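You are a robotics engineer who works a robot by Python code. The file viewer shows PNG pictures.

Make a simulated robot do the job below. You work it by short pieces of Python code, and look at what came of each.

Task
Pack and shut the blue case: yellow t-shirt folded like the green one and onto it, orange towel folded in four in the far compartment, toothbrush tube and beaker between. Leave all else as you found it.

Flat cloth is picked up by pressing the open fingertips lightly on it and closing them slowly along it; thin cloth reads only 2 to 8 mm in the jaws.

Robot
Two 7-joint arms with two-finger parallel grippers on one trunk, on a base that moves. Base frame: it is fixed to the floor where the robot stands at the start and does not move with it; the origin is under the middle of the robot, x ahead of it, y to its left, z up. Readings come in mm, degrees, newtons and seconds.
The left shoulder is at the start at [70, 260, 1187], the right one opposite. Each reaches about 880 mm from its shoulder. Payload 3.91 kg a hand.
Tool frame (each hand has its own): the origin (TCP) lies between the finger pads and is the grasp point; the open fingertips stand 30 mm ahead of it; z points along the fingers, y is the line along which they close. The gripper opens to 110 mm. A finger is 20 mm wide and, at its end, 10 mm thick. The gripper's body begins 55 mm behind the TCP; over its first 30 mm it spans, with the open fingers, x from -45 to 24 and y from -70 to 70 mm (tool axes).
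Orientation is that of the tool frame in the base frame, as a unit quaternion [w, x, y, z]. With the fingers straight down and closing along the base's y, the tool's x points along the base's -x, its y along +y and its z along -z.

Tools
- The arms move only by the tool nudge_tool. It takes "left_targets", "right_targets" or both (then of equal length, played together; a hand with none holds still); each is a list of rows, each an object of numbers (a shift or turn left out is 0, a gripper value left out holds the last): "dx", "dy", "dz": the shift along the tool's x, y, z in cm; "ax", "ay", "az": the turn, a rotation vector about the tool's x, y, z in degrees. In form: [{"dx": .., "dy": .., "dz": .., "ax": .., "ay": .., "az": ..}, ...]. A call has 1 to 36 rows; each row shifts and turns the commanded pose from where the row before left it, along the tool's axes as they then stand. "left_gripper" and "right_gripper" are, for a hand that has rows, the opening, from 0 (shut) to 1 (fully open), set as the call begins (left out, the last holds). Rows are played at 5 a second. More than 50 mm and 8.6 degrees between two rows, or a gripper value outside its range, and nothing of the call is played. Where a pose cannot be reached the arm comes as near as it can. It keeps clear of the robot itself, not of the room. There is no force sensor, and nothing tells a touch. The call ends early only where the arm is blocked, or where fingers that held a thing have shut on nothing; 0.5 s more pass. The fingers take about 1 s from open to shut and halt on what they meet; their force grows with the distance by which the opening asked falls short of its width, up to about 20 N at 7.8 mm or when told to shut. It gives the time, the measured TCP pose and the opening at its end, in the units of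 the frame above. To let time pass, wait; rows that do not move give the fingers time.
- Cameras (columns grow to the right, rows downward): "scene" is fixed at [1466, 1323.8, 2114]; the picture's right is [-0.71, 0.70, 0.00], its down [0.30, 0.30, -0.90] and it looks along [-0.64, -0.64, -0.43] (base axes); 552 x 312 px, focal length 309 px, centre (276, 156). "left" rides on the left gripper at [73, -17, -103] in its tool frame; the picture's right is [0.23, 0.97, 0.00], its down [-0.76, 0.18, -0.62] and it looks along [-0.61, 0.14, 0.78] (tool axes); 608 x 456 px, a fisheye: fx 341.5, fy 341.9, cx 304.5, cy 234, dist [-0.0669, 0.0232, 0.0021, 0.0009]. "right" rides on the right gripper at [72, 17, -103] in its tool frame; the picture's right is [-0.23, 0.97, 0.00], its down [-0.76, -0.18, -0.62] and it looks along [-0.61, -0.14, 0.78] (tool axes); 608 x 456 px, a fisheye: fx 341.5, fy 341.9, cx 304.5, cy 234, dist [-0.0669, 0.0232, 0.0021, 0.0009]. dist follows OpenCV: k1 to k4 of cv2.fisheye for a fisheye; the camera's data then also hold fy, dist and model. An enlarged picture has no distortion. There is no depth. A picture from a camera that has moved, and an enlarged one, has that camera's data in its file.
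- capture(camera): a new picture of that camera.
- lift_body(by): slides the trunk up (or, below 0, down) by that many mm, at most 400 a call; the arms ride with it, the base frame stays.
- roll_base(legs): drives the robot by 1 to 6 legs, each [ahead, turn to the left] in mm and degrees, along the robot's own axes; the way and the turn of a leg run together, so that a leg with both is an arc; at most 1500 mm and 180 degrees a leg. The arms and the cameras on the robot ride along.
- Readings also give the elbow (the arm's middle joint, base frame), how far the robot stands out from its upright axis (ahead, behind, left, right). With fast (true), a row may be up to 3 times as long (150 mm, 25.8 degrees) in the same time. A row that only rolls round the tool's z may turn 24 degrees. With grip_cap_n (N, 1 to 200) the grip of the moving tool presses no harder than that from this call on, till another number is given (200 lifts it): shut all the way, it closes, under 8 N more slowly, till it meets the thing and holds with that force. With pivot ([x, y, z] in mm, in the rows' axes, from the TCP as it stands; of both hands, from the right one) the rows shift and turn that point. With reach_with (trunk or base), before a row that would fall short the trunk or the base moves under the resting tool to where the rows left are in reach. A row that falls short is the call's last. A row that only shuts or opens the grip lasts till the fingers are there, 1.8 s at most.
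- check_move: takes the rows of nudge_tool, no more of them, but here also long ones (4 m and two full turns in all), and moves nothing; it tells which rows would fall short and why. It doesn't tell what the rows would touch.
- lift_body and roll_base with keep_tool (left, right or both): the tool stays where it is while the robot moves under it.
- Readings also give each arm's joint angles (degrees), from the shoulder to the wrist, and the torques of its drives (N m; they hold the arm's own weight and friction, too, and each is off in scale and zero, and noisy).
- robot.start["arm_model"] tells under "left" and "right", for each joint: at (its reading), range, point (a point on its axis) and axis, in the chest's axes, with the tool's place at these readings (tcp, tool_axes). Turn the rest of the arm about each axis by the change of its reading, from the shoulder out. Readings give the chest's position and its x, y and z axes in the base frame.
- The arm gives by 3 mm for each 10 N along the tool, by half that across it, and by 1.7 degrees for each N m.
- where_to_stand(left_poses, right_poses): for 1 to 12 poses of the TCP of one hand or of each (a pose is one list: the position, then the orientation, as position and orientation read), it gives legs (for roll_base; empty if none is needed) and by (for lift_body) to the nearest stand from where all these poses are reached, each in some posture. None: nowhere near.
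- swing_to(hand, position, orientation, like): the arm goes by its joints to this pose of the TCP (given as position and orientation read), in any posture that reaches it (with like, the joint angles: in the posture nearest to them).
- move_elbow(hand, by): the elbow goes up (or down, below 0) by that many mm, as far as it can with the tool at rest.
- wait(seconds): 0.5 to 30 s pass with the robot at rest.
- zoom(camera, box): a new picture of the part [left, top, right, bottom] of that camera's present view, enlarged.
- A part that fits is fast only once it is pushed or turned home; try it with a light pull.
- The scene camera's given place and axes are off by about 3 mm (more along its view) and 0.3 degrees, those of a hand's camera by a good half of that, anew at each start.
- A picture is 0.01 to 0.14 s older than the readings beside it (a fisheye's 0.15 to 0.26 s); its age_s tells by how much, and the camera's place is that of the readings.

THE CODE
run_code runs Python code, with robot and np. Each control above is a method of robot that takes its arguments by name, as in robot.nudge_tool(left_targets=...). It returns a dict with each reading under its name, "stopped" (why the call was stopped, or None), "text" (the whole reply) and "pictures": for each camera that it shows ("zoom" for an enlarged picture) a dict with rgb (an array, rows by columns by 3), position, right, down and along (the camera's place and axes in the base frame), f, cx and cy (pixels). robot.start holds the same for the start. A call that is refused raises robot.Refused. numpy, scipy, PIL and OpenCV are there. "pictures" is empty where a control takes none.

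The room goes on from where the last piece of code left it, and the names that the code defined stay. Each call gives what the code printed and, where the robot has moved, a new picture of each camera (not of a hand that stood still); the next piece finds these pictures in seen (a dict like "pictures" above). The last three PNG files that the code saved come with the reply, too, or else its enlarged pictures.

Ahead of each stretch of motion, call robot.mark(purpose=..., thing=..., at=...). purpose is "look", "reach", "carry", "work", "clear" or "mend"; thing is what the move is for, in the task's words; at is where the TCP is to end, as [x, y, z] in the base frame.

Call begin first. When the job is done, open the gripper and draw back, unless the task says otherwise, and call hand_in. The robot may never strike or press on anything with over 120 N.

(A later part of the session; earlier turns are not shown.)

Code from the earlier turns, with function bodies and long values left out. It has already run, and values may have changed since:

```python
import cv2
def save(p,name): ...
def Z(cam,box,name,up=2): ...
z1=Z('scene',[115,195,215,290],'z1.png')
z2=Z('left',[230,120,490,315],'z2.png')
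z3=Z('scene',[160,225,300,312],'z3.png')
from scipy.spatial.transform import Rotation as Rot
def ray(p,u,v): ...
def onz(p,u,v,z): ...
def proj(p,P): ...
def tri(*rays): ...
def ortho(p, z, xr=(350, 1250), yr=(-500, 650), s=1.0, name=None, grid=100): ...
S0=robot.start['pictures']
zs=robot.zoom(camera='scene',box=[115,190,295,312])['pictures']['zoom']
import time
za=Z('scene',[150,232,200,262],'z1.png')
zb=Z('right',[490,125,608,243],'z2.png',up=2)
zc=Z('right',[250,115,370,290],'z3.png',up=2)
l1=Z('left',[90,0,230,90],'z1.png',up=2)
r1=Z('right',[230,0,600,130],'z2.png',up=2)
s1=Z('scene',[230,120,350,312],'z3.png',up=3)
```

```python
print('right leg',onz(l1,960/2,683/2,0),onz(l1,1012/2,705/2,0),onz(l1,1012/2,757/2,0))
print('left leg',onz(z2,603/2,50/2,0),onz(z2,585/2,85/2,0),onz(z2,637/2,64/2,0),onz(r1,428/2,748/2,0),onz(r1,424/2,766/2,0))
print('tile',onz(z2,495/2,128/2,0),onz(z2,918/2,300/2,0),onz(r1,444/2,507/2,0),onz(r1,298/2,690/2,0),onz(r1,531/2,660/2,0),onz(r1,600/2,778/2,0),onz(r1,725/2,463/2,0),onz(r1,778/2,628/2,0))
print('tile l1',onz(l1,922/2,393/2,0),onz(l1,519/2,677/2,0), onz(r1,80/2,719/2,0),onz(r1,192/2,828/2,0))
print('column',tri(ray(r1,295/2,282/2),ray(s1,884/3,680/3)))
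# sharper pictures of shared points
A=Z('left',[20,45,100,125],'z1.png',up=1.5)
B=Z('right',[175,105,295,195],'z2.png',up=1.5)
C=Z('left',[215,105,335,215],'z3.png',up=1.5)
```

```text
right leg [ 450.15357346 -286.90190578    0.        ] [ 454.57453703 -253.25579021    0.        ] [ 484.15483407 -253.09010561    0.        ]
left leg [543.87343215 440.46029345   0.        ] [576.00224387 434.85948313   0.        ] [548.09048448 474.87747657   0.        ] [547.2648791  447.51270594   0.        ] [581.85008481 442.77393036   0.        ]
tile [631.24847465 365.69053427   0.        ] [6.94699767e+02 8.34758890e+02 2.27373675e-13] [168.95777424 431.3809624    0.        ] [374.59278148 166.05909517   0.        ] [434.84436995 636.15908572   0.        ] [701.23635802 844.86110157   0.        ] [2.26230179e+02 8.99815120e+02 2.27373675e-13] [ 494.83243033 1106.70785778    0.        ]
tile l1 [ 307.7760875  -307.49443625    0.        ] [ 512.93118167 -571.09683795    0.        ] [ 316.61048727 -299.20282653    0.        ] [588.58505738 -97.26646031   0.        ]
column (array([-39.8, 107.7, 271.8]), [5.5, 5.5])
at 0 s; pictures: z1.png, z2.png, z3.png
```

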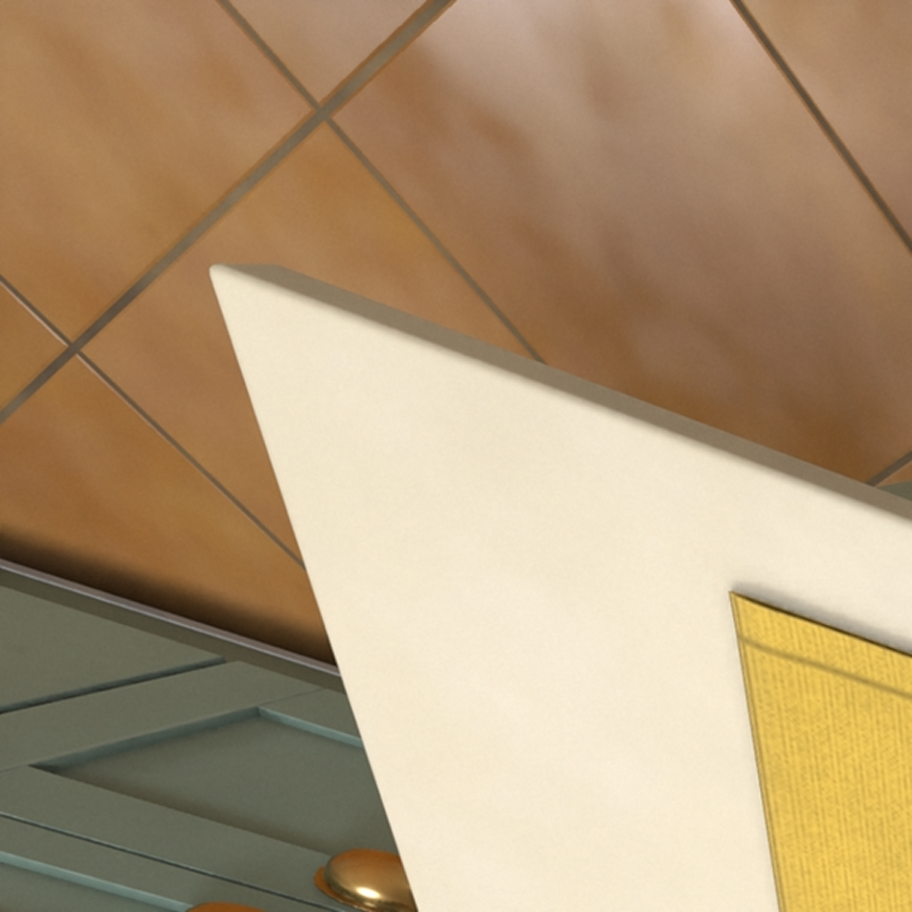

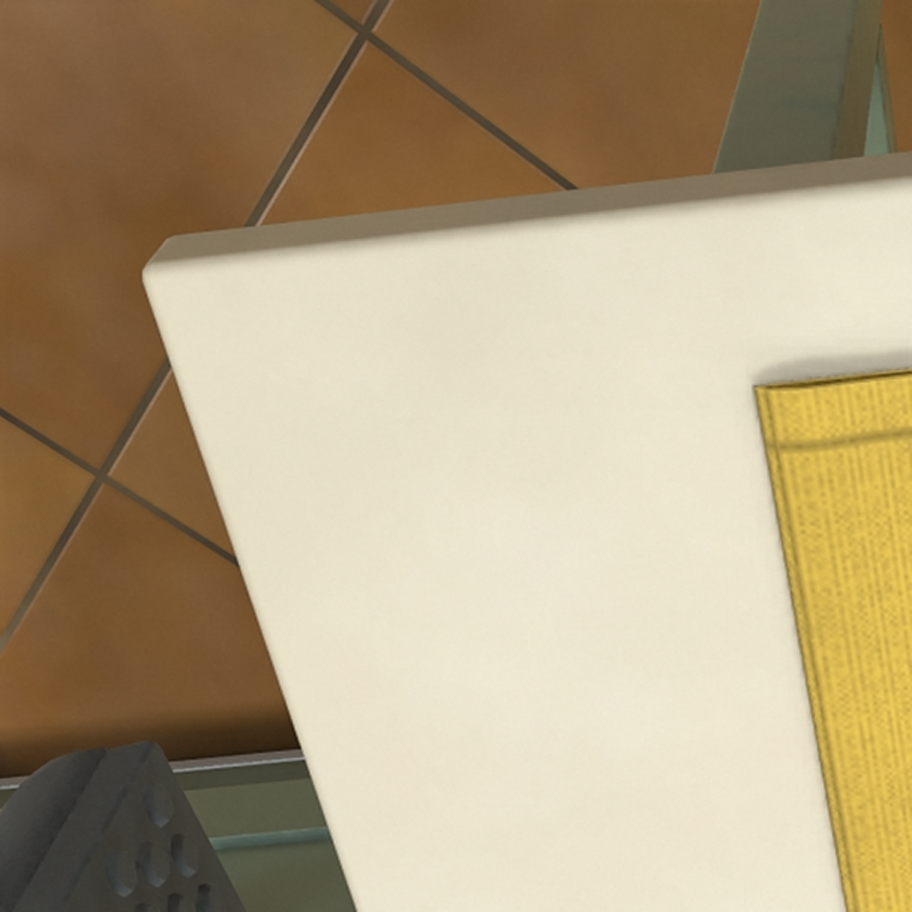

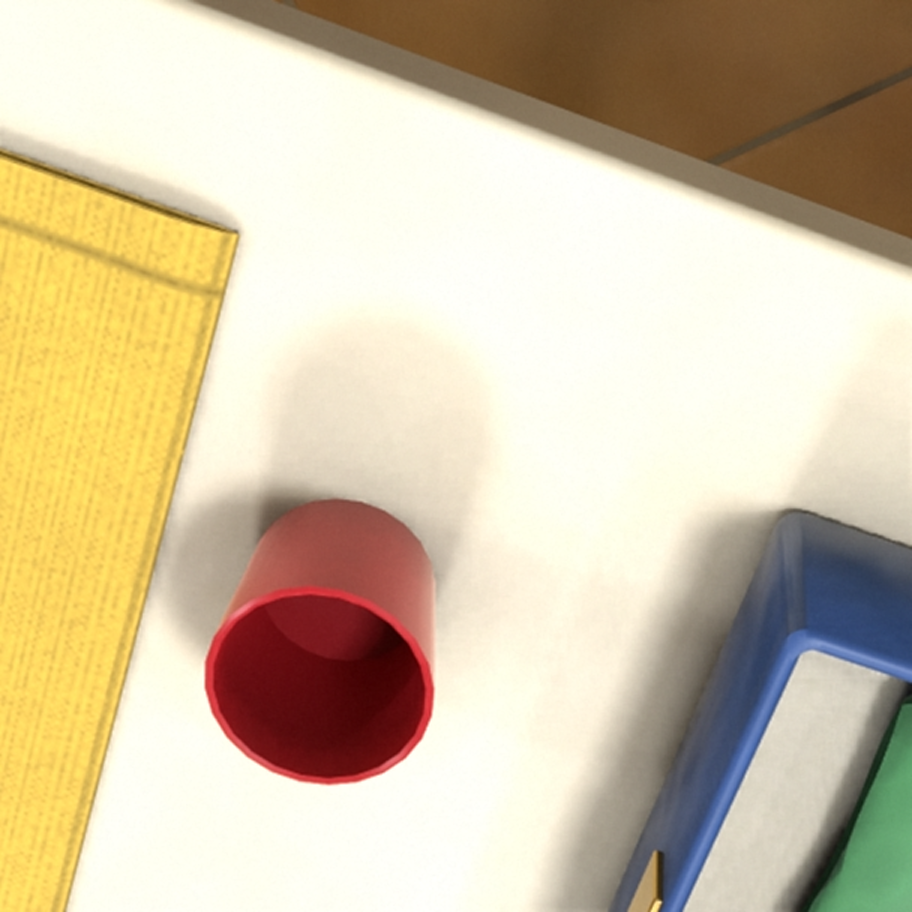

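```python
from scipy.optimize import least_squares
OBS=[]; CON={}
def meta(p): return {k:v for k,v in p.items() if k!='rgb'}
def ob(pid,cam,p,u,v,s=1.0,con=None,sig=1.0):
    OBS.append((pid,cam,meta(p),(u+0.5)/s-0.5,(v+0.5)/s-0.5,sig))
    if con is not None: CON[pid]=con
CAL={c:np.zeros(6) for c in('scene','left','right')}
def fix(p,cam,x=None):
    x=CAL[cam] if x is None else x
    q=dict(p); M=np.stack([p['right'],p['down'],p['along']],1)
    M2=M@Rot.from_rotvec(np.radians(x[:3])).as_matrix()
    q['right'],q['down'],q['along']=M2[:,0],M2[:,1],M2[:,2]; q['position']=np.array(p['position'])+M@x[3:]
    return q
def BA(verbose=True):
    global ZT,PTS
    ids=sorted(set(o[0] for o in OBS)); cams=['scene','left','right']
    P0=[]
    for i in ids:
        rs=[ray(o[2],o[3],o[4]) for o in OBS if o[0]==i]
        if len(rs)>1: P0.append(tri(*rs)[0])
        else:
            o,d=rs[0]; z=0 if CON.get(i)=='floor' else 810; P0.append(o+d*(z-o[2])/d[2])
    x0=np.r_[np.zeros(18),810,np.ravel(P0)]
    def res(x):
        r=[]
        for k,c in enumerate(cams):
            sg=(0.3,3) if c=='scene' else (0.18,1.7)
            r+=list(x[6*k:6*k+3]/sg[0])+list(x[6*k+3:6*k+6]/sg[1])
        P=x[19:].reshape(-1,3)
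        for o in OBS:
            k=cams.index(o[1]); q=fix(o[2],o[1],x[6*k:6*k+6])
            r+=list((proj(q,P[ids.index(o[0])])-[o[3],o[4]])/o[5])
        for i,c in CON.items():
            z=P[ids.index(i),2]
            r.append(z/0.5 if c=='floor' else (z-x[18]-c)/0.7)
        return np.array(r)
    s=least_squares(res,x0,loss='soft_l1',f_scale=2)
    for k,c in enumerate(cams): CAL[c]=s.x[6*k:6*k+6]
    ZT=s.x[18]; PTS={i:s.x[19+3*j:22+3*j] for j,i in enumerate(ids)}
    if verbose:
        r=res(s.x)[18:18+2*len(OBS)].reshape(-1,2)
        cov=np.linalg.pinv(s.J.T@s.J) if hasattr(s,'J') else np.linalg.pinv(s.jac.T@s.jac)
        print('ZT',ZT.round(1),'+-',np.sqrt(cov[18,18]).round(1)); print({c:v.round(2) for c,v in CAL.items()})
        for i in ids: print(i,PTS[i].round(1),[(o[1][0],r[j].round(1).tolist()) for j,o in enumerate(OBS) if o[0]==i])
np.set_printoptions(suppress=True,precision=2,linewidth=160)
ob('tA','left',z2,918,300,2,'floor');ob('tA','right',r1,600,778,2)
ob('tB','left',l1,922,393,2,'floor');ob('tB','right',r1,80,719,2)
ob('tC','left',l1,519,677,2,'floor');ob('tC','right',B,365,35,1.5);ob('tC','scene',z1,610,64,2)
ob('tD','left',A,72,349,1.5,'floor')
ob('cNR','left',A,213,268,1.5,-1,sig=2);ob('cNR','right',B,145,271,1.5,sig=2);ob('cNR','scene',z1,865,42,2)
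ob('hemR','left',A,731,593,1.5,2);ob('hemR','right',B,755,385,1.5);ob('hemR','scene',z1,891,112,2);ob('hemR','right',zc,351,159,2)
ob('hemL','left',C,238,232,1.5,2);ob('hemL','right',r1,397,893,2);ob('hemL','scene',z1,1053,270,2);ob('hemL','scene',z3,633,80,2)
ob('cNL','left',z2,1046,488,2,-1,sig=2);ob('cNL','scene',z3,996,366,2,sig=2);ob('cNL','right',r1,876,795,2)
ob('hull1','right',zc,848,913,2,3);ob('hull1','scene',za,844,57,2,sig=2)
ob('hull2','right',zc,1176,886,2,3);ob('hull2','scene',za,987,237,2,sig=2)
ob('sail','right',zc,1017,1053,2,3);ob('sail','scene',za,702,245,2,sig=2)
ob('slR1','right',zc,366,923,2,2);ob('slR1','scene',z1,659,178,2)
ob('slR2','right',zc,248,1130,2,2);ob('slR2','scene',z1,551,186,2)
ob('slL1','left',z2,18,718,2,2);ob('slL1','scene',z3,401,227,2)
ob('caseNRtop','left',C,800,640,1.5,sig=3);ob('caseNRtop','right',zb,357,485,2,sig=2);ob('caseNRtop','scene',z3,703,129,2,sig=1.5)
ob('div1L','right',zb,676,994,2);ob('div1L','right',r1,668,1085,2)
OBS=[o for o in OBS if o[0]!='div1L']
BA()
```

```text
ZT 797.0 +- 2.3
{'scene': array([-0.2 ,  0.39, -0.34, -1.93, -2.36, -1.13]), 'left': array([-0.12,  0.13, -0.26,  1.08, -0.98,  2.52]), 'right': array([ 0.09, -0.17, -0.21, -0.89,  0.05, -0.93])}
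cNL [519.9 508.4 795.9] [('l', [0.3, -0.3]), ('s', [-0.8, -0.1]), ('r', [0.2, 0.3])]
cNR [ 410.1 -400.4  796. ] [('l', [0.1, 0.5]), ('r', [-0.2, -0.3]), ('s', [0.1, -0.5])]
caseNRtop [550.1 207.3 857.6] [('l', [0.2, -0.4]), ('r', [0.0, 0.5]), ('s', [-0.2, -0.1])]
hemL [509.8  65.5 799.1] [('l', [-0.3, 0.2]), ('r', [0.0, -0.4]), ('s', [0.7, 0.4]), ('s', [0.8, 0.4])]
hemR [ 470.1 -264.8  799.1] [('l', [0.7, -0.6]), ('r', [0.2, 0.9]), ('s', [-0.3, -0.9]), ('r', [-0.6, -0.5])]
hull1 [ 742.3 -181.3  800. ] [('r', [0.2, -0.4]), ('s', [-0.9, -0.4])]
hull2 [754.7 -79.4 800. ] [('r', [0.2, -0.3]), ('s', [-0.7, -0.3])]
sail [ 816.3 -135.8  799.9] [('r', [0.2, -0.2]), ('s', [-0.4, -0.5])]
slL1 [760.4  72.  799. ] [('l', [-0.0, 0.1]), ('s', [0.1, -0.1])]
slR1 [ 712.4 -331.9  799.3] [('r', [-0.1, -0.2]), ('s', [-0.4, 0.7])]
slR2 [ 794.7 -398.5  798.8] [('r', [-0.1, 0.5]), ('s', [1.0, -0.1])]
tA [693.7 835.1  -0. ] [('l', [-0.1, -0.0]), ('r', [0.2, 0.1])]
tB [ 313.1 -306.5    0. ] [('l', [0.0, -0.1]), ('r', [0.1, 0.4])]
tC [ 520.3 -570.2    0.1] [('l', [-0.8, 0.6]), ('r', [-0.3, -0.0]), ('s', [80.4, 228.4])]
tD [  669.7 -1303.8    -0. ] [('l', [0.0, 0.0])]
at 0 s; pictures: none, as the robot has not moved
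```

```python
OBS=[o for o in OBS if not(o[0]=='tC' and o[1]=='scene')]
print(onz(fix(z1,'scene'),610/2,64/2,0), proj(fix(z1,'scene'),PTS['tD'])*2)
BA()
d=PTS['cNL']-PTS['cNR']; TH=np.arctan2(-d[0],d[1]); print(np.degrees(TH),np.linalg.norm(d))
O=np.array([PTS['cNR'][0],PTS['cNR'][1],0.]); RT=Rot.from_euler('z',TH).as_matrix()
def W(u,v,h=0): return O+RT@np.array([u,v,0.])+np.array([0,0,ZT+h])
def T(P): 
    q=(np.asarray(P)-O)@RT; q[...,2]-=ZT; return q
def top(p,cam,h=0,ur=(-50,700),vr=(-50,950),s=1.2,name=None,grid=50):
    q=fix(p,cam)
    us=ur[1]-(np.arange(int((ur[1]-ur[0])*s)))/s; vs=vr[1]-(np.arange(int((vr[1]-vr[0])*s)))/s
    V,U=np.meshgrid(vs,us); P=O+np.stack([U,V,np.zeros_like(U)],-1)@RT.T; P[...,2]=ZT+h
    uv=np.nan_to_num(proj(q,P),nan=-10).astype(np.float32)
    im=cv2.remap(p['rgb'],uv[...,0],uv[...,1],cv2.INTER_CUBIC)
    if grid:
        ov=im.copy()
        for x in range(int(np.ceil(ur[0]/grid))*grid,int(ur[1]),grid):
            r=int(round((ur[1]-x)*s)); cv2.line(ov,(0,r),(im.shape[1],r),(0,0,0),1)
            for I in(im,ov): cv2.putText(I,str(x),(2,r-2),0,0.45,(255,0,255),1)
        for y in range(int(np.ceil(vr[0]/grid))*grid,int(vr[1]),grid):
            c=int(round((vr[1]-y)*s)); cv2.line(ov,(c,0),(c,im.shape[0]),(0,0,0),1)
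            for I in(im,ov): cv2.putText(I,str(y),(c+2,12),0,0.45,(255,0,255),1)
        im=cv2.addWeighted(im,0.75,ov,0.25,0)
    if name: save(im,name)
    return im
top(z1,'scene',2,ur=(-20,680),vr=(-20,680),s=1.6,name='o1.png')
top(S0['left'],'left',20,ur=(0,400),vr=(450,950),s=2,name='o2.png')
top(r1,'right',20,ur=(0,500),vr=(450,950),s=2,name='o3.png')
print(T(np.array([2.2,-4.4,0])),T(np.array([454,-255,0.])),T(np.array([545,441,0.])))
```

```text
[  146.27 -1696.1      0.  ] [421.74 307.24]
ZT 799.3 +- 2.2
{'scene': array([-0.14,  0.41, -0.08, -0.02,  0.2 ,  0.35]), 'left': array([-0.2 ,  0.2 , -0.09,  0.55, -0.02,  1.19]), 'right': array([ 0.11, -0.11, -0.01, -0.74,  0.37, -1.05])}
cNL [521.6 509.7 798.2] [('l', [0.2, -0.2]), ('s', [-0.6, -0.2]), ('r', [0.2, 0.2])]
cNR [ 409.4 -397.7  798.2] [('l', [-0.1, 0.5]), ('r', [-0.1, -0.3]), ('s', [0.3, -0.1])]
caseNRtop [550.9 208.  859.3] [('l', [0.3, -0.3]), ('r', [-0.0, 0.3]), ('s', [-0.4, -0.2])]
hemL [510.   66.3 801.2] [('l', [-0.3, 0.2]), ('r', [0.0, -0.5]), ('s', [0.7, 0.3]), ('s', [0.7, 0.2])]
hemR [ 469.5 -263.1  801.3] [('l', [0.4, -0.5]), ('r', [0.3, 0.8]), ('s', [-0.2, -0.7]), ('r', [-0.6, -0.5])]
hull1 [ 741.1 -180.6  802.3] [('r', [0.1, -0.3]), ('s', [-0.5, -0.1])]
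hull2 [753.9 -79.  802.3] [('r', [0.1, -0.3]), ('s', [-0.6, -0.2])]
sail [ 815.1 -135.4  802.2] [('r', [0.1, -0.1]), ('s', [-0.2, -0.2])]
slL1 [760.3  72.4 801.3] [('l', [0.0, -0.0]), ('s', [-0.0, -0.0])]
slR1 [ 710.7 -330.4  801.5] [('r', [-0.2, -0.1]), ('s', [0.0, 1.2])]
slR2 [ 792.3 -396.9  801.1] [('r', [-0.2, 0.6]), ('s', [1.7, 0.5])]
tA [697.1 840.3  -0. ] [('l', [-0.0, 0.0]), ('r', [0.1, -0.0])]
tB [ 313.4 -303.1    0. ] [('l', [0.1, -0.1]), ('r', [-0.1, 0.5])]
tC [ 519.8 -566.    -0. ] [('l', [-0.2, 0.4]), ('r', [-0.0, -0.3])]
tD [  667.9 -1298.4     0. ] [('l', [0.0, 0.0])]
-7.053077777321227 914.413365613099
[-452.38  340.37 -799.25] [  26.77  147.15 -799.25] [  31.62  849.05 -799.25]
at 0 s; pictures: o1.png, o2.png, o3.png
```

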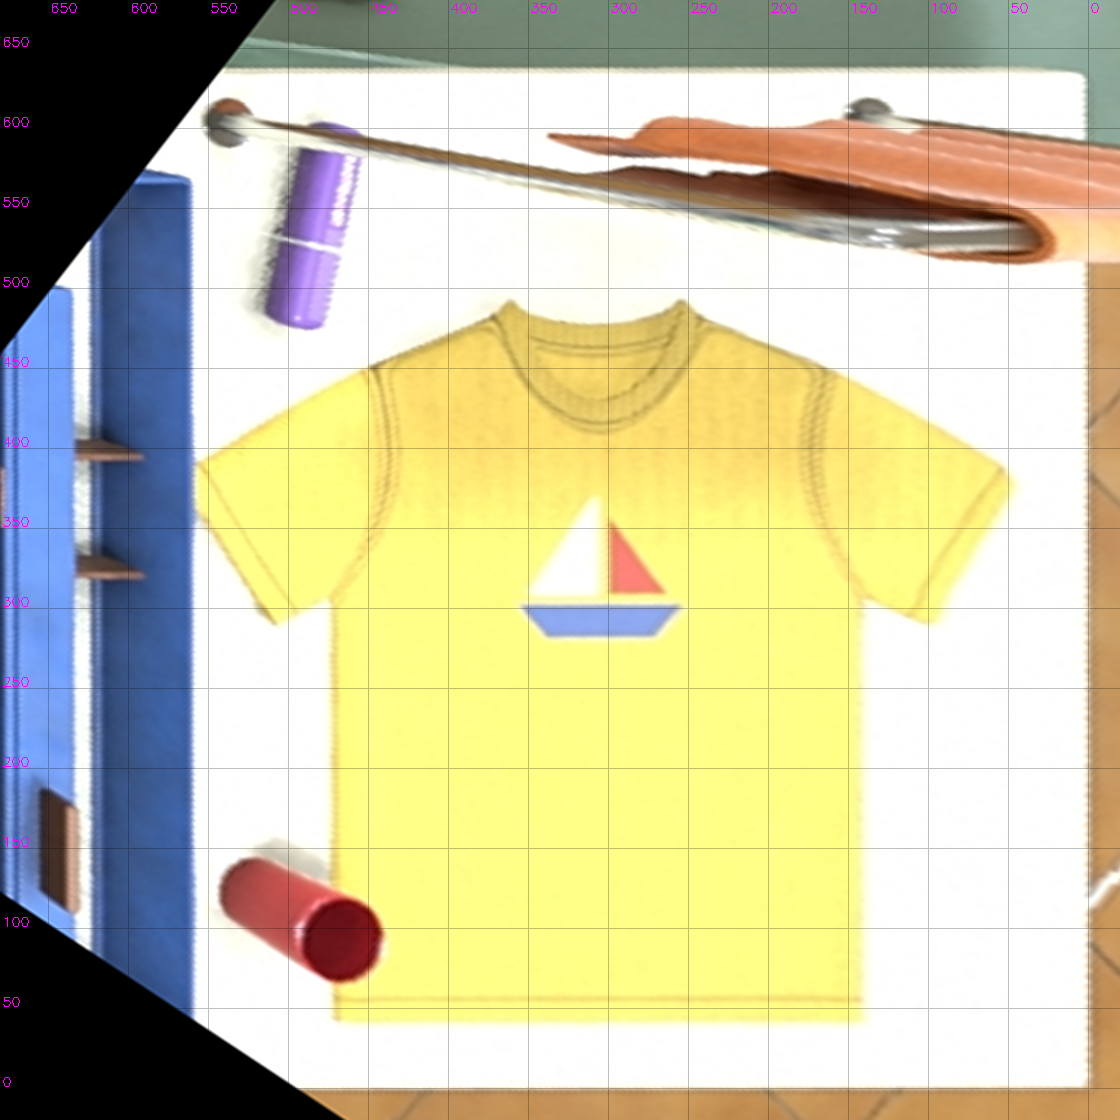

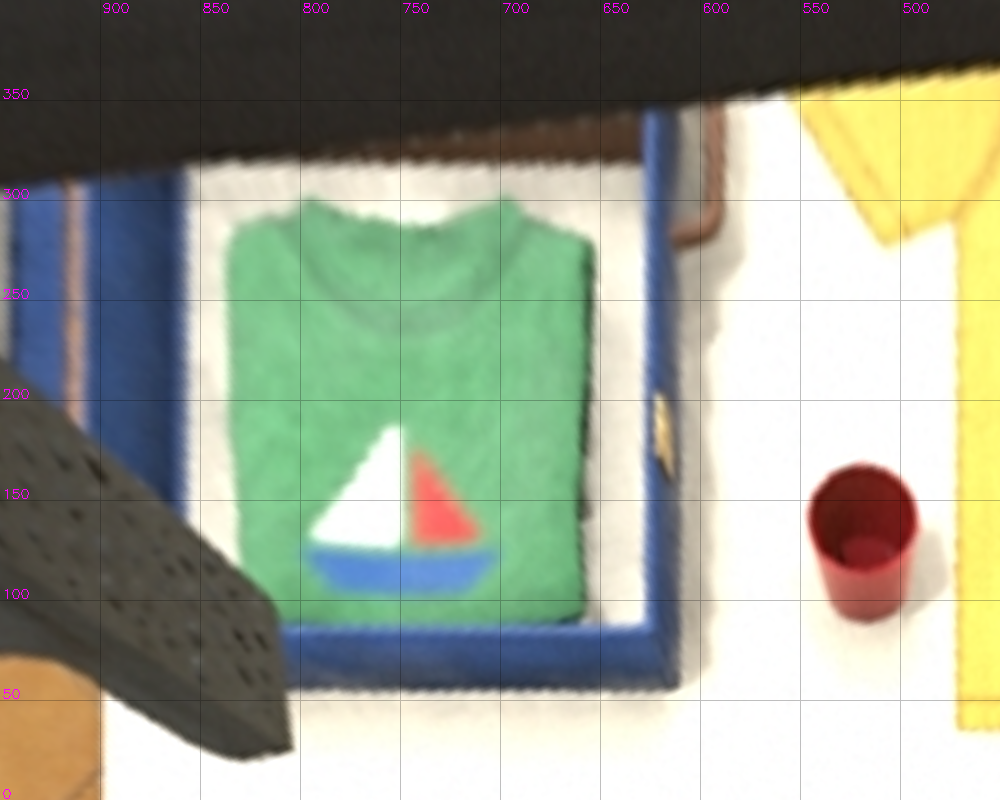

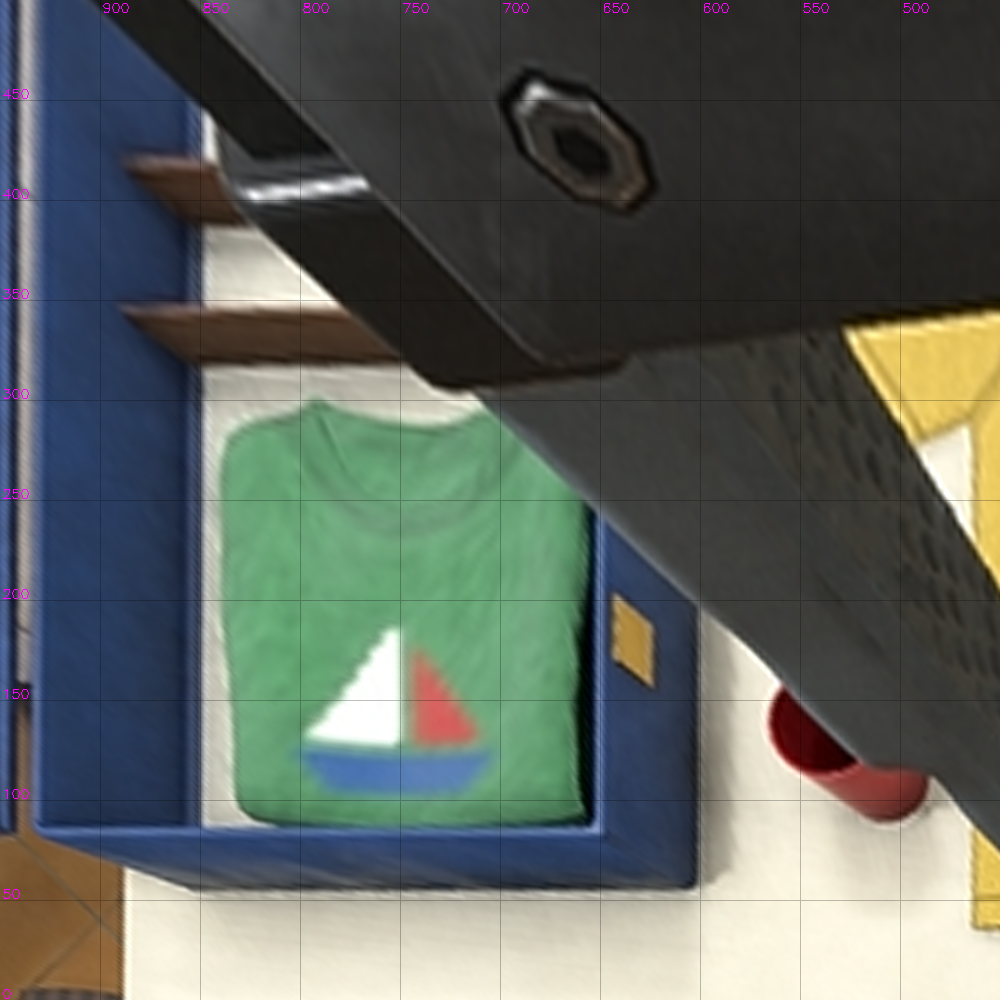

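```python
def onplane(p,u,v,n,d0):
    o,d=ray(p,u,v); n=np.array(n,float); return o+d*(d0-o@n)/(d@n)
sf=fix(s1,'scene')
for px in [(857,178),(852,350),(930,315)]: print('chest',onplane(sf,px[0]/3,px[1]/3,[0,1,0],180))
# rail and lid on planes of the table frame
eu=RT[:,0];ev=RT[:,1]
def onu(p,cam,a,b,u): return T(onplane(fix(p,cam),a,b,eu,O@eu+u))
def onv(p,cam,a,b,v): return T(onplane(fix(p,cam),a,b,ev,O@ev+v))
def onh(p,cam,a,b,h): return T(onz(fix(p,cam),a,b,ZT+h))
for n,px,u in [('rail R',(292,60),605),('towel R top',(310,80),605),('towel L top',(403,233),605),('rail L',(428,290),605),('far bottom L',(432,447),620),('near bottom L',(447,415),590)]:
    print(n,onu(z1,'scene',px[0]/2,px[1]/2,u))
print('case far R top',onh(z3,'scene',46,219,60))
for n,px,u in [('lid near inner top',(948,70),66),('lid near outer top',(975,94),66),('lid near outer bottom',(928,345),66),('lid far inner top',(222,452),605),('lid far outer top',(242,488),605)]:
    print(n,onu(z3,'scene',px[0]/2,px[1]/2,u))
print('hinge',onu(r1,'right',853/2,889/2,66),onu(r1,'right',875/2,884/2,66),onu(r1,'right',1215/2,950/2,66))
AM=robot.start['arm_model']
def fk(hand,q):
    m=AM[hand]; R=np.eye(3); t=np.zeros(3); pts=[];axs=[]
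    for i in range(7):
        a=np.array(m['axis'][i]);a=a/np.linalg.norm(a);p=np.array(m['point'][i])
        pts.append(R@p+t);axs.append(R@a)
        Ri=Rot.from_rotvec(a*np.radians(q[i]-m['at'][i])).as_matrix()
        t=R@(p-Ri@p)+t; R=R@Ri
    return R@np.array(m['tcp'])+t,R@np.array(m['tool_axes']).T,np.array(pts),np.array(axs)
def ik(hand,P,Rt,q0,it=150,mid=0.02):
    lo,hi=np.array(AM[hand]['range']).T; q=np.array(q0,float)
    for k in range(it):
        p,R,pts,axs=fk(hand,q)
        e=np.r_[(P-p)/300,Rot.from_matrix(Rt@R.T).as_rotvec()]
        J=np.vstack([np.cross(axs,p-pts).T/300,axs.T])
        Ji=J.T@np.linalg.inv(J@J.T+1e-3*np.eye(6))
        g=-((q-(lo+hi)/2)/((hi-lo)/2))**5*mid*(k<it-20)
        dq=Ji@e+(np.eye(7)-Ji@J)@g*5
        dq*=min(1,0.3/np.abs(dq).max())
        q=np.clip(q+np.degrees(dq),lo,hi)
    p,R,pts,axs=fk(hand,q)
    return q,np.linalg.norm(P-p),np.degrees(Rot.from_matrix(Rt@R.T).magnitude()),pts
def ori(yaw,lean_u=0,lean_v=0):
    # table frame; yaw: direction of tool x (camera side), 0=far, 90=left; lean: wrist leans toward +u / +v (deg)
    x=np.array([np.cos(np.radians(yaw)),np.sin(np.radians(yaw)),0]);z=np.array([0,0,-1.]);M=np.stack([x,np.cross(z,x),z],1)
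    return RT@Rot.from_rotvec(np.radians([-lean_v,lean_u,0])).as_matrix()@M
def test(hand,stand,poses,q0=None):
    ur,vr,hd,cz=stand; Cc=W(ur,vr);Cc[2]=cz;Rc=RT@Rot.from_euler('z',hd,degrees=True).as_matrix()
    q=np.array(AM[hand]['at']) if q0 is None else q0
    if q0 is None: q=q.copy();q[6]=0
    for (u,v,h,o) in poses:
        Rt=ori(*o); P=W(u,v,h)-30*Rt[:,2]
        q,e,a,pts=ik(hand,Rc.T@(P-Cc),Rc.T@Rt,q)
        print(hand[0],(u,v,h,o),q.round(0),'err %.0f %.0f'%(e,a),'elbow',T(Rc@pts[3]+Cc).round(0))
    return q
st=(-190,470,0,1187)
test('right',st,[(465,395,0,(0,-10,0)),(465,215,175,(0,-10,0)),(465,219,0,(0,-10,0)),(465,410,175,(0,-10,0)),(262,232,0,(-90,0,-20)),(262,232,250,(-90,0,-20)),(310,665,260,(-90,0,-30)),(90,665,30,(-90,0,-30))])
test('left',st,[(55,395,0,(0,10,0)),(55,215,175,(0,10,0)),(55,219,0,(0,10,0)),(55,410,175,(0,10,0)),(262,382,0,(-90,0,0)),(262,382,250,(-90,0,0)),(310,815,260,(-90,0,-10)),(90,815,30,(-90,0,-10))])
```

```text
chest [ 136.56  180.   1278.57]
chest [ 134.25  180.   1018.32]
chest [ -34.58  180.   1002.94]
rail R [605.   171.85 318.04]
towel R top [605.   240.   334.98]
towel L top [605.   490.83 336.78]
rail L [605.   536.54 313.96]
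far bottom L [620.   499.06 141.75]
near bottom L [590.   415.25  93.41]
case far R top [578.79 621.96  60.  ]
lid near inner top [ 66.   931.32 325.98]
lid near outer top [ 66.   959.63 324.42]
lid near outer bottom [ 66.   915.41  61.79]
lid far inner top [ 605.   1017.32  418.53]
lid far outer top [ 605.   1040.26  414.63]
hinge [ 66.   879.13  59.32] [ 66.   904.64  53.36] [ 66.   954.83 214.16]
r (465, 395, 0, (0, -10, 0)) [  86.    1. -106.   55.  -69.   -2.  -35.] err 0 0 elbow [257. 231. 352.]
r (465, 215, 175, (0, -10, 0)) [ 111.   24. -117.   77.  -70.   14.  -37.] err 0 0 elbow [219.  81. 500.]
r (465, 219, 0, (0, -10, 0)) [  86.   24. -105.   68.  -67.   -4.  -45.] err 0 0 elbow [236.  81. 357.]
r (465, 410, 175, (0, -10, 0)) [ 109.   -1. -117.   64.  -70.   20.  -24.] err 0 0 elbow [241. 245. 499.]
r (262, 232, 0, (-90, 0, -20)) [ 78.  50. -96. 113. -61.  -3.  59.] err 0 0 elbow [139. -62. 331.]
r (262, 232, 250, (-90, 0, -20)) [ 121.   50. -105.  120.  -68.   28.   77.] err 0 0 elbow [111. -62. 517.]
r (310, 665, 260, (-90, 0, -30)) [109.  -7. -94.  78. -56.  20.  96.] err 0 0 elbow [231. 288. 509.]
r (90, 665, 30, (-90, 0, -30)) [ 76. -13. -98. 110. -62. -29. 113.] err 0 0 elbow [229. 324. 293.]
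l (55, 395, 0, (0, 10, 0)) [  88.  -19. -110.  111.  -67.   -0.   38.] err 0 0 elbow [228. 581. 366.]
l (55, 215, 175, (0, 10, 0)) [122. -23. -99.  82. -56.  37.  39.] err 129 15 elbow [167. 554. 563.]
l (55, 219, 0, (0, 10, 0)) [ 75. -23. -98.  68. -84.  -2.  18.] err 160 17 elbow [204. 554. 298.]
l (55, 410, 175, (0, 10, 0)) [117. -13. -96. 123. -57.  22.  50.] err 0 0 elbow [203. 617. 552.]
l (262, 382, 0, (-90, 0, 0)) [  91.  -16. -112.   79.  -68.    5.  -85.] err 0 0 elbow [237. 601. 380.]
l (262, 382, 250, (-90, 0, 0)) [ 127.  -13. -109.   86.  -63.   37.  -77.] err 0 0 elbow [175. 614. 596.]
l (310, 815, 260, (-90, 0, -10)) [ 134.   33. -130.  107.  -77.   26. -118.] err 0 0 elbow [129. 917. 604.]
l (90, 815, 30, (-90, 0, -10)) [ 102.   39. -136.  144.  -71.  -25.  -74.] err 44 8 elbow [185. 951. 432.]
at 0 s; pictures: none, as the robot has not moved
```

```python
def rodb(a,t):
    K=np.array([[0,-a[2],a[1]],[a[2],0,-a[0]],[-a[1],a[0],0]])
    return np.eye(3)+np.sin(t)[:,None,None]*K+(1-np.cos(t))[:,None,None]*(K@K)
def fkb(hand,q):
    m=AM[hand];n=len(q);R=np.tile(np.eye(3),(n,1,1));t=np.zeros((n,3));pts=[];axs=[]
    for i in range(7):
        a=np.array(m['axis'][i]);a=a/np.linalg.norm(a);p=np.array(m['point'][i])
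        pts.append(R@p+t);axs.append(R@a)
        Ri=rodb(a,np.radians(q[:,i]-m['at'][i]))
        t=np.einsum('nij,nj->ni',R,p-Ri@p)+t;R=R@Ri
    return R@np.array(m['tcp'])+t,R@np.array(m['tool_axes']).T,np.stack(pts,1),np.stack(axs,1)
def ikb(hand,P,Rt,q0=None,it=60):
    lo,hi=np.array(AM[hand]['range']).T;n=len(P)
    q=np.tile(np.array([100,25,-100,90,-55,10,0.]),(n,1)) if q0 is None else q0.copy()
    for k in range(it):
        p,R,pts,axs=fkb(hand,q)
        e=np.c_[(P-p)/300,Rot.from_matrix(Rt@R.transpose(0,2,1)).as_rotvec()]
        J=np.concatenate([np.cross(axs,p[:,None]-pts)/300,axs],2).transpose(0,2,1)
        Jt=J.transpose(0,2,1);Ji=Jt@np.linalg.inv(J@Jt+1e-3*np.eye(6))
        g=-((q-(lo+hi)/2)/((hi-lo)/2))**7*0.3*(k<it-12)
        dq=(Ji@e[...,None]+(np.eye(7)-Ji@J)@g[...,None])[...,0]
        dq*=np.minimum(1,0.3/np.abs(dq).max(1))[:,None]
        q=np.clip(q+np.degrees(dq),lo,hi)
    p,R,pts,axs=fkb(hand,q)
    err=np.linalg.norm(P-p,axis=1)+3*np.degrees(Rot.from_matrix(Rt@R.transpose(0,2,1)).magnitude())
    mg=np.minimum(q-lo,hi-q); mg[:,3]=np.minimum(q[:,3]-25,hi[3]-q[:,3])
    return q,err,mg.min(1),pts
def baseok(u,v,m=25):
    return all(np.hypot(u-np.clip(u,27,62),v-np.clip(v,a,b))>280+m for a,b in[(112,147),(849,884)]) and u<0
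def search(stands,poses):
    # poses: list of (hand,u,v,h,o) ; returns worst margin for each stand
    out=np.zeros((len(stands),len(poses)))
    Cs=np.array([np.r_[W(s[0],s[1])[:2],s[3]] for s in stands]);Rs=np.array([RT@Rot.from_euler('z',s[2],degrees=True).as_matrix() for s in stands])
    for j,(hand,u,v,h,o) in enumerate(poses):
        Rt=ori(*o);P=W(u,v,h)-30*Rt[:,2]
        q,err,mg,pts=ikb(hand,np.einsum('nji,nj->ni',Rs,P-Cs),Rs.transpose(0,2,1)@Rt)
        sc=np.where(err>2,-err,mg)
        w=pts[:,5]; dch=np.linalg.norm(np.maximum(np.abs(w-[40,0,-38])-[95,180,131],0),axis=1)
        out[:,j]=np.minimum(sc,(dch-65)/2)
    return out
stands=[(u,v,hd,cz) for u in range(-300,-60,30) for v in range(250,540,35) for hd in(-45,-30,-15,0,15,30) for cz in(1187,1300) if baseok(u,v)]
print(len(stands))
t0=time.time()
for far,near in[('right','left'),('left','right')]:
    ps=[(far,465,395,0,(0,-10,0)),(far,465,215,175,(0,-10,0)),(far,465,219,0,(0,-10,0)),(far,465,410,175,(0,-10,0)),
        (near,55,395,0,(0,0,0)),(near,55,215,175,(0,0,0)),(near,55,219,0,(0,0,0)),(near,55,410,175,(0,0,0))]
    o=search(stands,ps);b=np.argsort(-o.min(1))[:8]
    print('far',far)
    for i in b: print(stands[i],o[i].round(0))
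print(time.time()-t0)
```

```text
564
far right
(-210, 355, 0, 1187) [-42.  15.  17. -41.  11. -25. -54.  -6.]
(-150, 425, -15, 1187) [-96.  16.  17. -82.   2. -45. -76. -56.]
(-240, 390, 0, 1187) [-99.  13.  16. -36.  13. -59. -85.   9.]
(-210, 390, 0, 1187) [   0.   15.   18.    3.    9.  -72. -101.    5.]
(-180, 460, -15, 1187) [-103.   15.   13.  -84.    6.  -62.  -89.    3.]
(-270, 320, 15, 1187) [ -12.   13.   17.   -4.   14.  -77. -104.   18.]
(-120, 425, -15, 1187) [   0.   17.   18.  -15.  -16.  -72. -106.  -68.]
(-90, 495, -30, 1187) [-108.   15.   14. -102.  -29.  -65.  -95.  -15.]
far left
(-180, 530, -45, 1187) [15. 11. 14. 10.  1. 20. 18.  4.]
(-150, 530, -45, 1187) [15. 12. 14. 10.  1. 14. 18.  4.]
(-210, 530, -45, 1187) [15.  9. 13. 10.  0. 22. 18.  3.]
(-120, 530, -45, 1187) [14. 13. 15. 11.  0.  7. 16.  4.]
(-210, 460, -30, 1187) [16. 11. -1. 13.  0. 10. 18.  3.]
(-180, 495, -30, 1187) [16. 10. -1. 13.  4.  4. 13.  8.]
(-240, 530, -45, 1187) [16.  9. -2.  9. -4. 21. 18.  1.]
(-180, 460, -30, 1187) [16. 12. 13. 13. -5.  4. 13.  3.]
3.372102975845337
at 0 s; pictures: none, as the robot has not moved
```

```python
SEEDS=np.array([[100,25,-100,90,-55,10,0.],[80,0,-100,70,-70,0,0],[120,10,-110,100,-40,30,0],[50,10,-60,100,-40,-30,0]])
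def search(stands,poses):
    out=np.full((len(stands),len(poses)),-999.)
    Cs=np.array([np.r_[W(s[0],s[1])[:2],s[3]] for s in stands]);Rs=np.array([RT@Rot.from_euler('z',s[2],degrees=True).as_matrix() for s in stands])
    for j,(hand,u,v,h,os_) in enumerate(poses):
      for o in (os_ if isinstance(os_,list) else [os_]):
        for sd in SEEDS:
            Rt=ori(*o);P=W(u,v,h)-30*Rt[:,2]
            q,err,mg,pts=ikb(hand,np.einsum('nji,nj->ni',Rs,P-Cs),Rs.transpose(0,2,1)@Rt,np.tile(sd,(len(stands),1)),it=70)
            sc=np.where(err>2,-err,mg)
            w=pts[:,5]; dch=np.linalg.norm(np.maximum(np.abs(w-[40,0,-38])-[95,180,131],0),axis=1)
            out[:,j]=np.maximum(out[:,j],np.minimum(sc,(dch-65)/2))
    return out
stands=[(u,v,hd,cz) for u in range(-300,-100,30) for v in range(250,540,35) for hd in(-40,-30,-20,-10,0,15,30) for cz in(1187,1280) if baseok(u,v)]
t0=time.time()
for far,near in[('right','left'),('left','right')]:
    F=[(0,-15,0)];N=[(0,0,0),(0,10,0)]
    ps=[(far,465,395,0,F),(far,465,215,175,F),(far,465,219,0,F),(far,465,410,175,F),
        (near,55,395,0,N),(near,55,215,175,N),(near,55,219,0,N),(near,55,410,175,N),
        ('left',262,382,0,(90,0,0)),('right',262,232,0,(-90,0,0))]
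    o=search(stands,ps);b=np.argsort(-o.min(1))[:12]
    print('far',far)
    for i in b: print(stands[i],o[i].round(0))
print(time.time()-t0)
```

```text
far right
(-210, 355, 0, 1187) [ -1.  16.  19.   1.  17.   1. -18.   5.  18.  18.]
(-180, 425, -10, 1187) [  3.  17.  19.   1.  15. -16. -40.   4.  18.  18.]
(-270, 285, 15, 1187) [-29.  14.  18.   0.  19. -20. -45.  23.  11.  17.]
(-120, 460, -20, 1187) [  2.  19.  20.   0.   8. -21. -45. -16.  17.  18.]
(-120, 460, -20, 1280) [  2.  19.  23.   0.  13. -47. -32.   1.  16.  18.]
(-240, 355, 0, 1187) [-54.  15.  19. -50.  19.   2.  -6.  10.  17.  18.]
(-240, 390, 0, 1187) [ -3.  15.  19.   1.  18. -35. -60.  15.  17.  17.]
(-150, 460, -20, 1187) [-56.  18.  19. -61.  13.   1. -16.   0.  18.  18.]
(-120, 530, -30, 1187) [-59.  17.  16. -62.  10. -11. -32.   5.  17.  18.]
(-150, 425, -10, 1187) [  8.  18.  20.   6.  11. -37. -62.   1.  18.  18.]
(-150, 495, -20, 1187) [  2.  18.  20.   1.  11. -40. -63.   7.  17.  18.]
(-150, 425, -10, 1280) [  7.  19.  23.   6.  15. -64. -51.   3.  17.  18.]
far left
(-150, 495, -30, 1187) [16. 12. 12. 14.  6.  6. 15.  9. 17. 18.]
(-120, 530, -40, 1187) [14. 12. 13. 12.  4. 10. 17.  7. 17. 17.]
(-150, 530, -40, 1187) [14. 11. 13. 12.  4. 17. 18.  7. 17. 14.]
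(-180, 530, -40, 1187) [15. 10. 13. 11.  4. 20. 18.  7. 16. 10.]
(-180, 425, -20, 1187) [17. 10.  7. 15.  3.  3. 13.  6. 18. 18.]
(-210, 530, -40, 1187) [15.  9.  3. 11.  4. 21. 18.  6. 16.  4.]
(-120, 530, -30, 1280) [17.  9.  6. 15. 12.  3. 15.  8. 16. 18.]
(-180, 495, -30, 1280) [19. 11.  3. 15.  7. 15. 16.  5. 17. 16.]
(-150, 530, -40, 1280) [17. 12. 10. 13.  6. 19. 17.  3. 17. 13.]
(-150, 495, -30, 1280) [18. 12.  3. 15.  8.  8. 16.  4. 17. 17.]
(-120, 530, -40, 1280) [16. 13. 15. 13.  6. 13. 16.  3. 16. 16.]
(-120, 495, -30, 1280) [17. 13.  8. 15.  7.  2. 15.  3. 16. 17.]
26.68185043334961
at 0 s; pictures: none, as the robot has not moved
```

```python
def chain(hand,stand,poses,n=6,q=None,show=True):
    ur,vr,hd,cz=stand; Cc=W(ur,vr);Cc[2]=cz;Rc=RT@Rot.from_euler('z',hd,degrees=True).as_matrix()
    q=np.array(AM[hand]['at'])[None] if q is None else np.array(q,float)[None]
    for (u,v,h,o) in poses:
        Rt=ori(*o); P=W(u,v,h)-30*Rt[:,2]
        q,e,m,pts=ikb(hand,(Rc.T@(P-Cc))[None],(Rc.T@Rt)[None],q,it=120)
        if show: print(hand[0],(u,v,h,o),q[0].round(0),'err %.0f'%e[0],'elbow',T(Rc@pts[0,3]+Cc).round(0),'w',T(Rc@pts[0,5]+Cc).round(0))
    return q[0]
st=(-160,495,-30,1187)
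chain('left',st,[(300,400,300,(180,0,0)),(465,395,0,(180,-12,0)),(465,215,175,(180,-12,0)),(465,219,0,(180,-12,0)),(465,410,175,(180,-12,0)),(262,382,0,(-90,0,0)),(262,382,250,(-90,0,0))])
chain('right',st,[(55,300,300,(150,0,0)),(55,395,0,(180,0,0)),(55,215,175,(180,0,0)),(55,219,0,(180,0,0)),(55,410,175,(180,0,0))])
chain('right',st,[(55,300,300,(120,0,0)),(55,300,300,(60,0,0)),(55,395,0,(0,0,0)),(55,215,175,(0,0,0)),(55,219,0,(0,0,0)),(55,410,175,(0,0,0)),(262,232,0,(-90,0,-15)),(262,232,250,(-90,0,-15))])
def simbase(s,legs):
    u,v,hd=s;path=[]
    for d,a in legs:
        for k in range(50):
            hd+=a/100;u+=d/50*np.cos(np.radians(hd));v+=d/50*np.sin(np.radians(hd));hd+=a/100;path.append((u,v,hd))
    return np.array(path)
def planbase(s,g,x0):
    def r(x): return np.r_[simbase(s,[x[:2],x[2:]])[-1]-g,0.002*(x[0]-x[2])]
    x=least_squares(r,x0).x; p=simbase(s,[x[:2],x[2:]])
    cl=min(np.hypot(a-np.clip(a,27,62),b-np.clip(b,c,d)) for a,b,_ in p for c,d in[(112,147),(849,884)])-280
    return x.reshape(2,2).round(1).tolist(),cl
s0=np.r_[T(np.array([0,0,0.]))[:2],-np.degrees(TH)];print(s0)
print(planbase(s0,np.array(st[:3]),[180,60,180,-90]))
print(robot.nudge_tool.__doc__)
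```

```text
l (300, 400, 300, (180, 0, 0)) [ 137.   20. -115.  115.  -65.   36. -147.] err 0 elbow [309. 646. 643.] w [300. 400. 520.]
l (465, 395, 0, (180, -12, 0)) [  99.   18. -129.   90.  -56.   -4. -169.] err 0 elbow [395. 587. 424.] w [419. 395. 215.]
l (465, 215, 175, (180, -12, 0)) [ 114.  -11. -142.   58.  -53.   37. -167.] err 0 elbow [282. 432. 518.] w [419. 215. 390.]
l (465, 219, 0, (180, -12, 0)) [  94.  -12. -142.   48.  -51.   23. -169.] err 0 elbow [300. 418. 388.] w [419. 219. 215.]
l (465, 410, 175, (180, -12, 0)) [ 120.   22. -127.  100.  -64.   12. -167.] err 0 elbow [368. 628. 552.] w [419. 410. 390.]
l (262, 382, 0, (-90, 0, 0)) [  93.   14. -116.  115.  -66.   -7.  -52.] err 0 elbow [387. 554. 394.] w [262. 382. 220.]
l (262, 382, 250, (-90, 0, 0)) [ 129.   17. -110.  121.  -64.   28.  -46.] err 0 elbow [327. 610. 613.] w [262. 382. 470.]
r (55, 300, 300, (150, 0, 0)) [ 136.   11.  -89.  137.  -60.   36. -133.] err 0 elbow [-22.  68. 659.] w [ 55. 300. 520.]
r (55, 395, 0, (180, 0, 0)) [  91.  -20. -114.  126.  -70.  -13. -156.] err 0 elbow [148. 198. 380.] w [ 55. 395. 220.]
r (55, 215, 175, (180, 0, 0)) [ 118.   18. -103.  144.  -66.   12. -172.] err 9 elbow [ 13.  -4. 556.] w [ 58. 215. 396.]
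r (55, 219, 0, (180, 0, 0)) [  91.   12. -117.  135.  -69.  -18. -172.] err 27 elbow [ 70.   2. 382.] w [ 55. 219. 220.]
r (55, 410, 175, (180, 0, 0)) [ 124.  -16.  -94.  134.  -58.   14. -147.] err 0 elbow [ 95. 202. 583.] w [ 55. 410. 395.]
r (55, 300, 300, (120, 0, 0)) [ 136.   11.  -89.  137.  -59.   36. -103.] err 0 elbow [-23.  69. 660.] w [ 55. 300. 520.]
r (55, 300, 300, (60, 0, 0)) [136.  11. -89. 137. -59.  36. -43.] err 0 elbow [-24.  69. 660.] w [ 55. 300. 520.]
r (55, 395, 0, (0, 0, 0)) [  90.  -20. -113.  126.  -71.  -13.   24.] err 0 elbow [148. 197. 378.] w [ 55. 395. 220.]
r (55, 215, 175, (0, 0, 0)) [ 123.   16. -109.  144.  -59.   11.    6.] err 3 elbow [  7.   9. 580.] w [ 57. 215. 395.]
r (55, 219, 0, (0, 0, 0)) [  93.   11. -119.  135.  -67.  -18.   -1.] err 0 elbow [ 73.   5. 390.] w [ 55. 219. 220.]
r (55, 410, 175, (0, 0, 0)) [124. -16. -94. 134. -57.  14.  33.] err 0 elbow [ 94. 203. 584.] w [ 55. 410. 395.]
r (262, 232, 0, (-90, 0, -15)) [  87.    9. -106.   86.  -62.    8.   48.] err 0 elbow [ 82.  19. 358.] w [262. 175. 212.]
r (262, 232, 250, (-90, 0, -15)) [ 119.   10. -108.   93.  -61.   36.   60.] err 0 elbow [ 42.  36. 564.] w [262. 175. 462.]
[-455.11  344.47    7.05]
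([[181.6, 57.8], [181.6, -94.8]], np.float64(115.06075482138266))
None
at 0 s; pictures: none, as the robot has not moved
```

```python
st=(-175,495,-30,1187)
legs,cl=planbase(s0,np.array(st[:3]),[180,60,180,-90]);print(legs,cl)
LAST=robot.start
def show(r):
    global LAST; LAST=r
    for h in('left','right'):
        Rm=Rot.from_quat(np.roll(r[h+'_orientation'],-1)).as_matrix()
        print(h,'tip',T(np.array(r[h+'_position'])+30*Rm[:,2]).round(1),'x',(RT.T@Rm[:,0]).round(2),'z',(RT.T@Rm[:,2]).round(2),'open',r[h+'_opening'],'q',r[h+'_joint angles'],'elbow',T(np.array(r[h+'_elbow'])).round(0))
    b=r['robot x, y, heading'];print('t',r['t'],'stopped',r['stopped'],'base',T(np.array([b[0],b[1],0.]))[:2].round(0),round(b[2]-np.degrees(TH),1),'chest',r['chest position'])
robot.mark(purpose='reach',thing='yellow t-shirt',at=W(200,430,437).round(0).tolist())
t0=time.time()
r=robot.roll_base(legs=legs);show(r);print(r['text'][-400:],time.time()-t0)
```

```text
[[175.2, 60.2], [175.2, -97.3]] 122.3779318007002
left tip [205.3 399.7 407.5] x [-0.83  0.55  0.  ] z [-0. -0. -1.] open 109.9 q [162.8, 17.6, -123.4, 119.7, -46.5, 56.1, -166.2] elbow [184. 671. 735.]
right tip [ 17.5 150.3 410.8] x [-0.83  0.55 -0.  ] z [ 0.  0. -1.] open 109.9 q [144.1, 29.4, -90.5, 123.7, -83.6, 53.5, -172.6] elbow [-176.  -12.  667.]
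t 7.4 stopped None base [-173.  488.] -33.7 chest [298.8, 107.1, 1186.5]
7, -83.6, 53.5, -172.6]
right_joint torques: [13.31, -2.19, 4.04, -4.5, 0.17, -0.12, 0.04]
right_elbow: [233.0, -388.0, 1466.0]
trunk travel left (down, up): [-697.0, 243.0]
robot x, y, heading: [297.9, 107.9, -40.8]
stands out: [410.0, 280.0, 420.0, 480.0]
chest position: [298.8, 107.1, 1186.5]
chest axes: [[0.7593, -0.6507, 0.0], [0.6507, 0.7593, -0.0004], [0.0003, 0.0003, 1.0]]
cut short: leg 2 2.6562633514404297
at 7 s; pictures: scene, right, left
```

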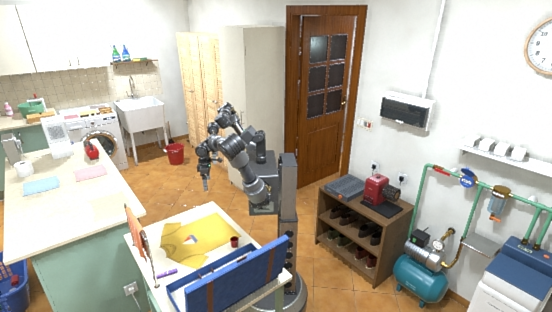

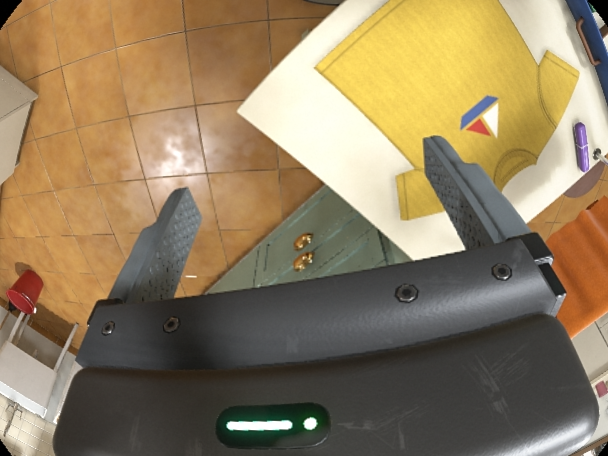

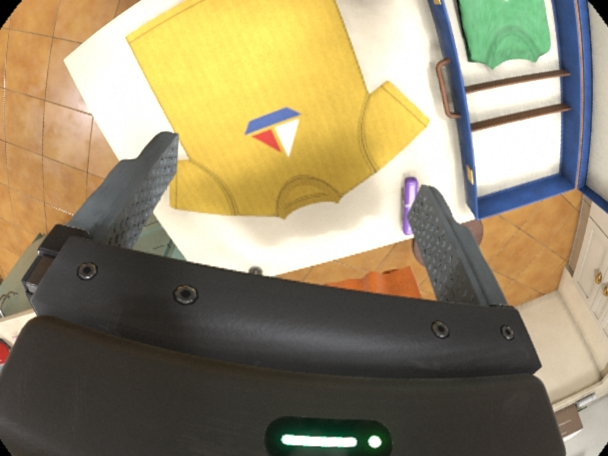

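```python
print(r['text'])
S1=dict(seen)
L1=Z('left',[110,0,440,230],'z1.png',up=2)
R1=Z('right',[300,0,600,240],'z2.png',up=2)
L2=Z('left',[400,0,608,240],'z3.png',up=2)
```

```text
t: 7.4
left_position: [662.3, -26.2, 1236.8]
left_orientation: [-0.001, 0.347, 0.938, -0.001]
left_opening: 109.9
left_joint angles: [162.8, 17.6, -123.4, 119.7, -46.5, 56.1, -166.2]
left_joint torques: [12.43, -0.45, 3.97, -4.3, -0.02, -0.03, -0.07]
left_elbow: [674.0, 246.0, 1534.0]
right_position: [445.1, -250.8, 1240.1]
right_orientation: [0.001, 0.348, 0.938, 0.001]
right_opening: 109.9
right_joint angles: [144.1, 29.4, -90.5, 123.7, -83.6, 53.5, -172.6]
right_joint torques: [13.31, -2.19, 4.04, -4.5, 0.17, -0.12, 0.04]
right_elbow: [233.0, -388.0, 1466.0]
trunk travel left (down, up): [-697.0, 243.0]
robot x, y, heading: [297.9, 107.9, -40.8]
stands out: [410.0, 280.0, 420.0, 480.0]
chest position: [298.8, 107.1, 1186.5]
chest axes: [[0.7593, -0.6507, 0.0], [0.6507, 0.7593, -0.0004], [0.0003, 0.0003, 1.0]]
cut short: leg 2
at 7 s; pictures: z1.png, z2.png, z3.png
```

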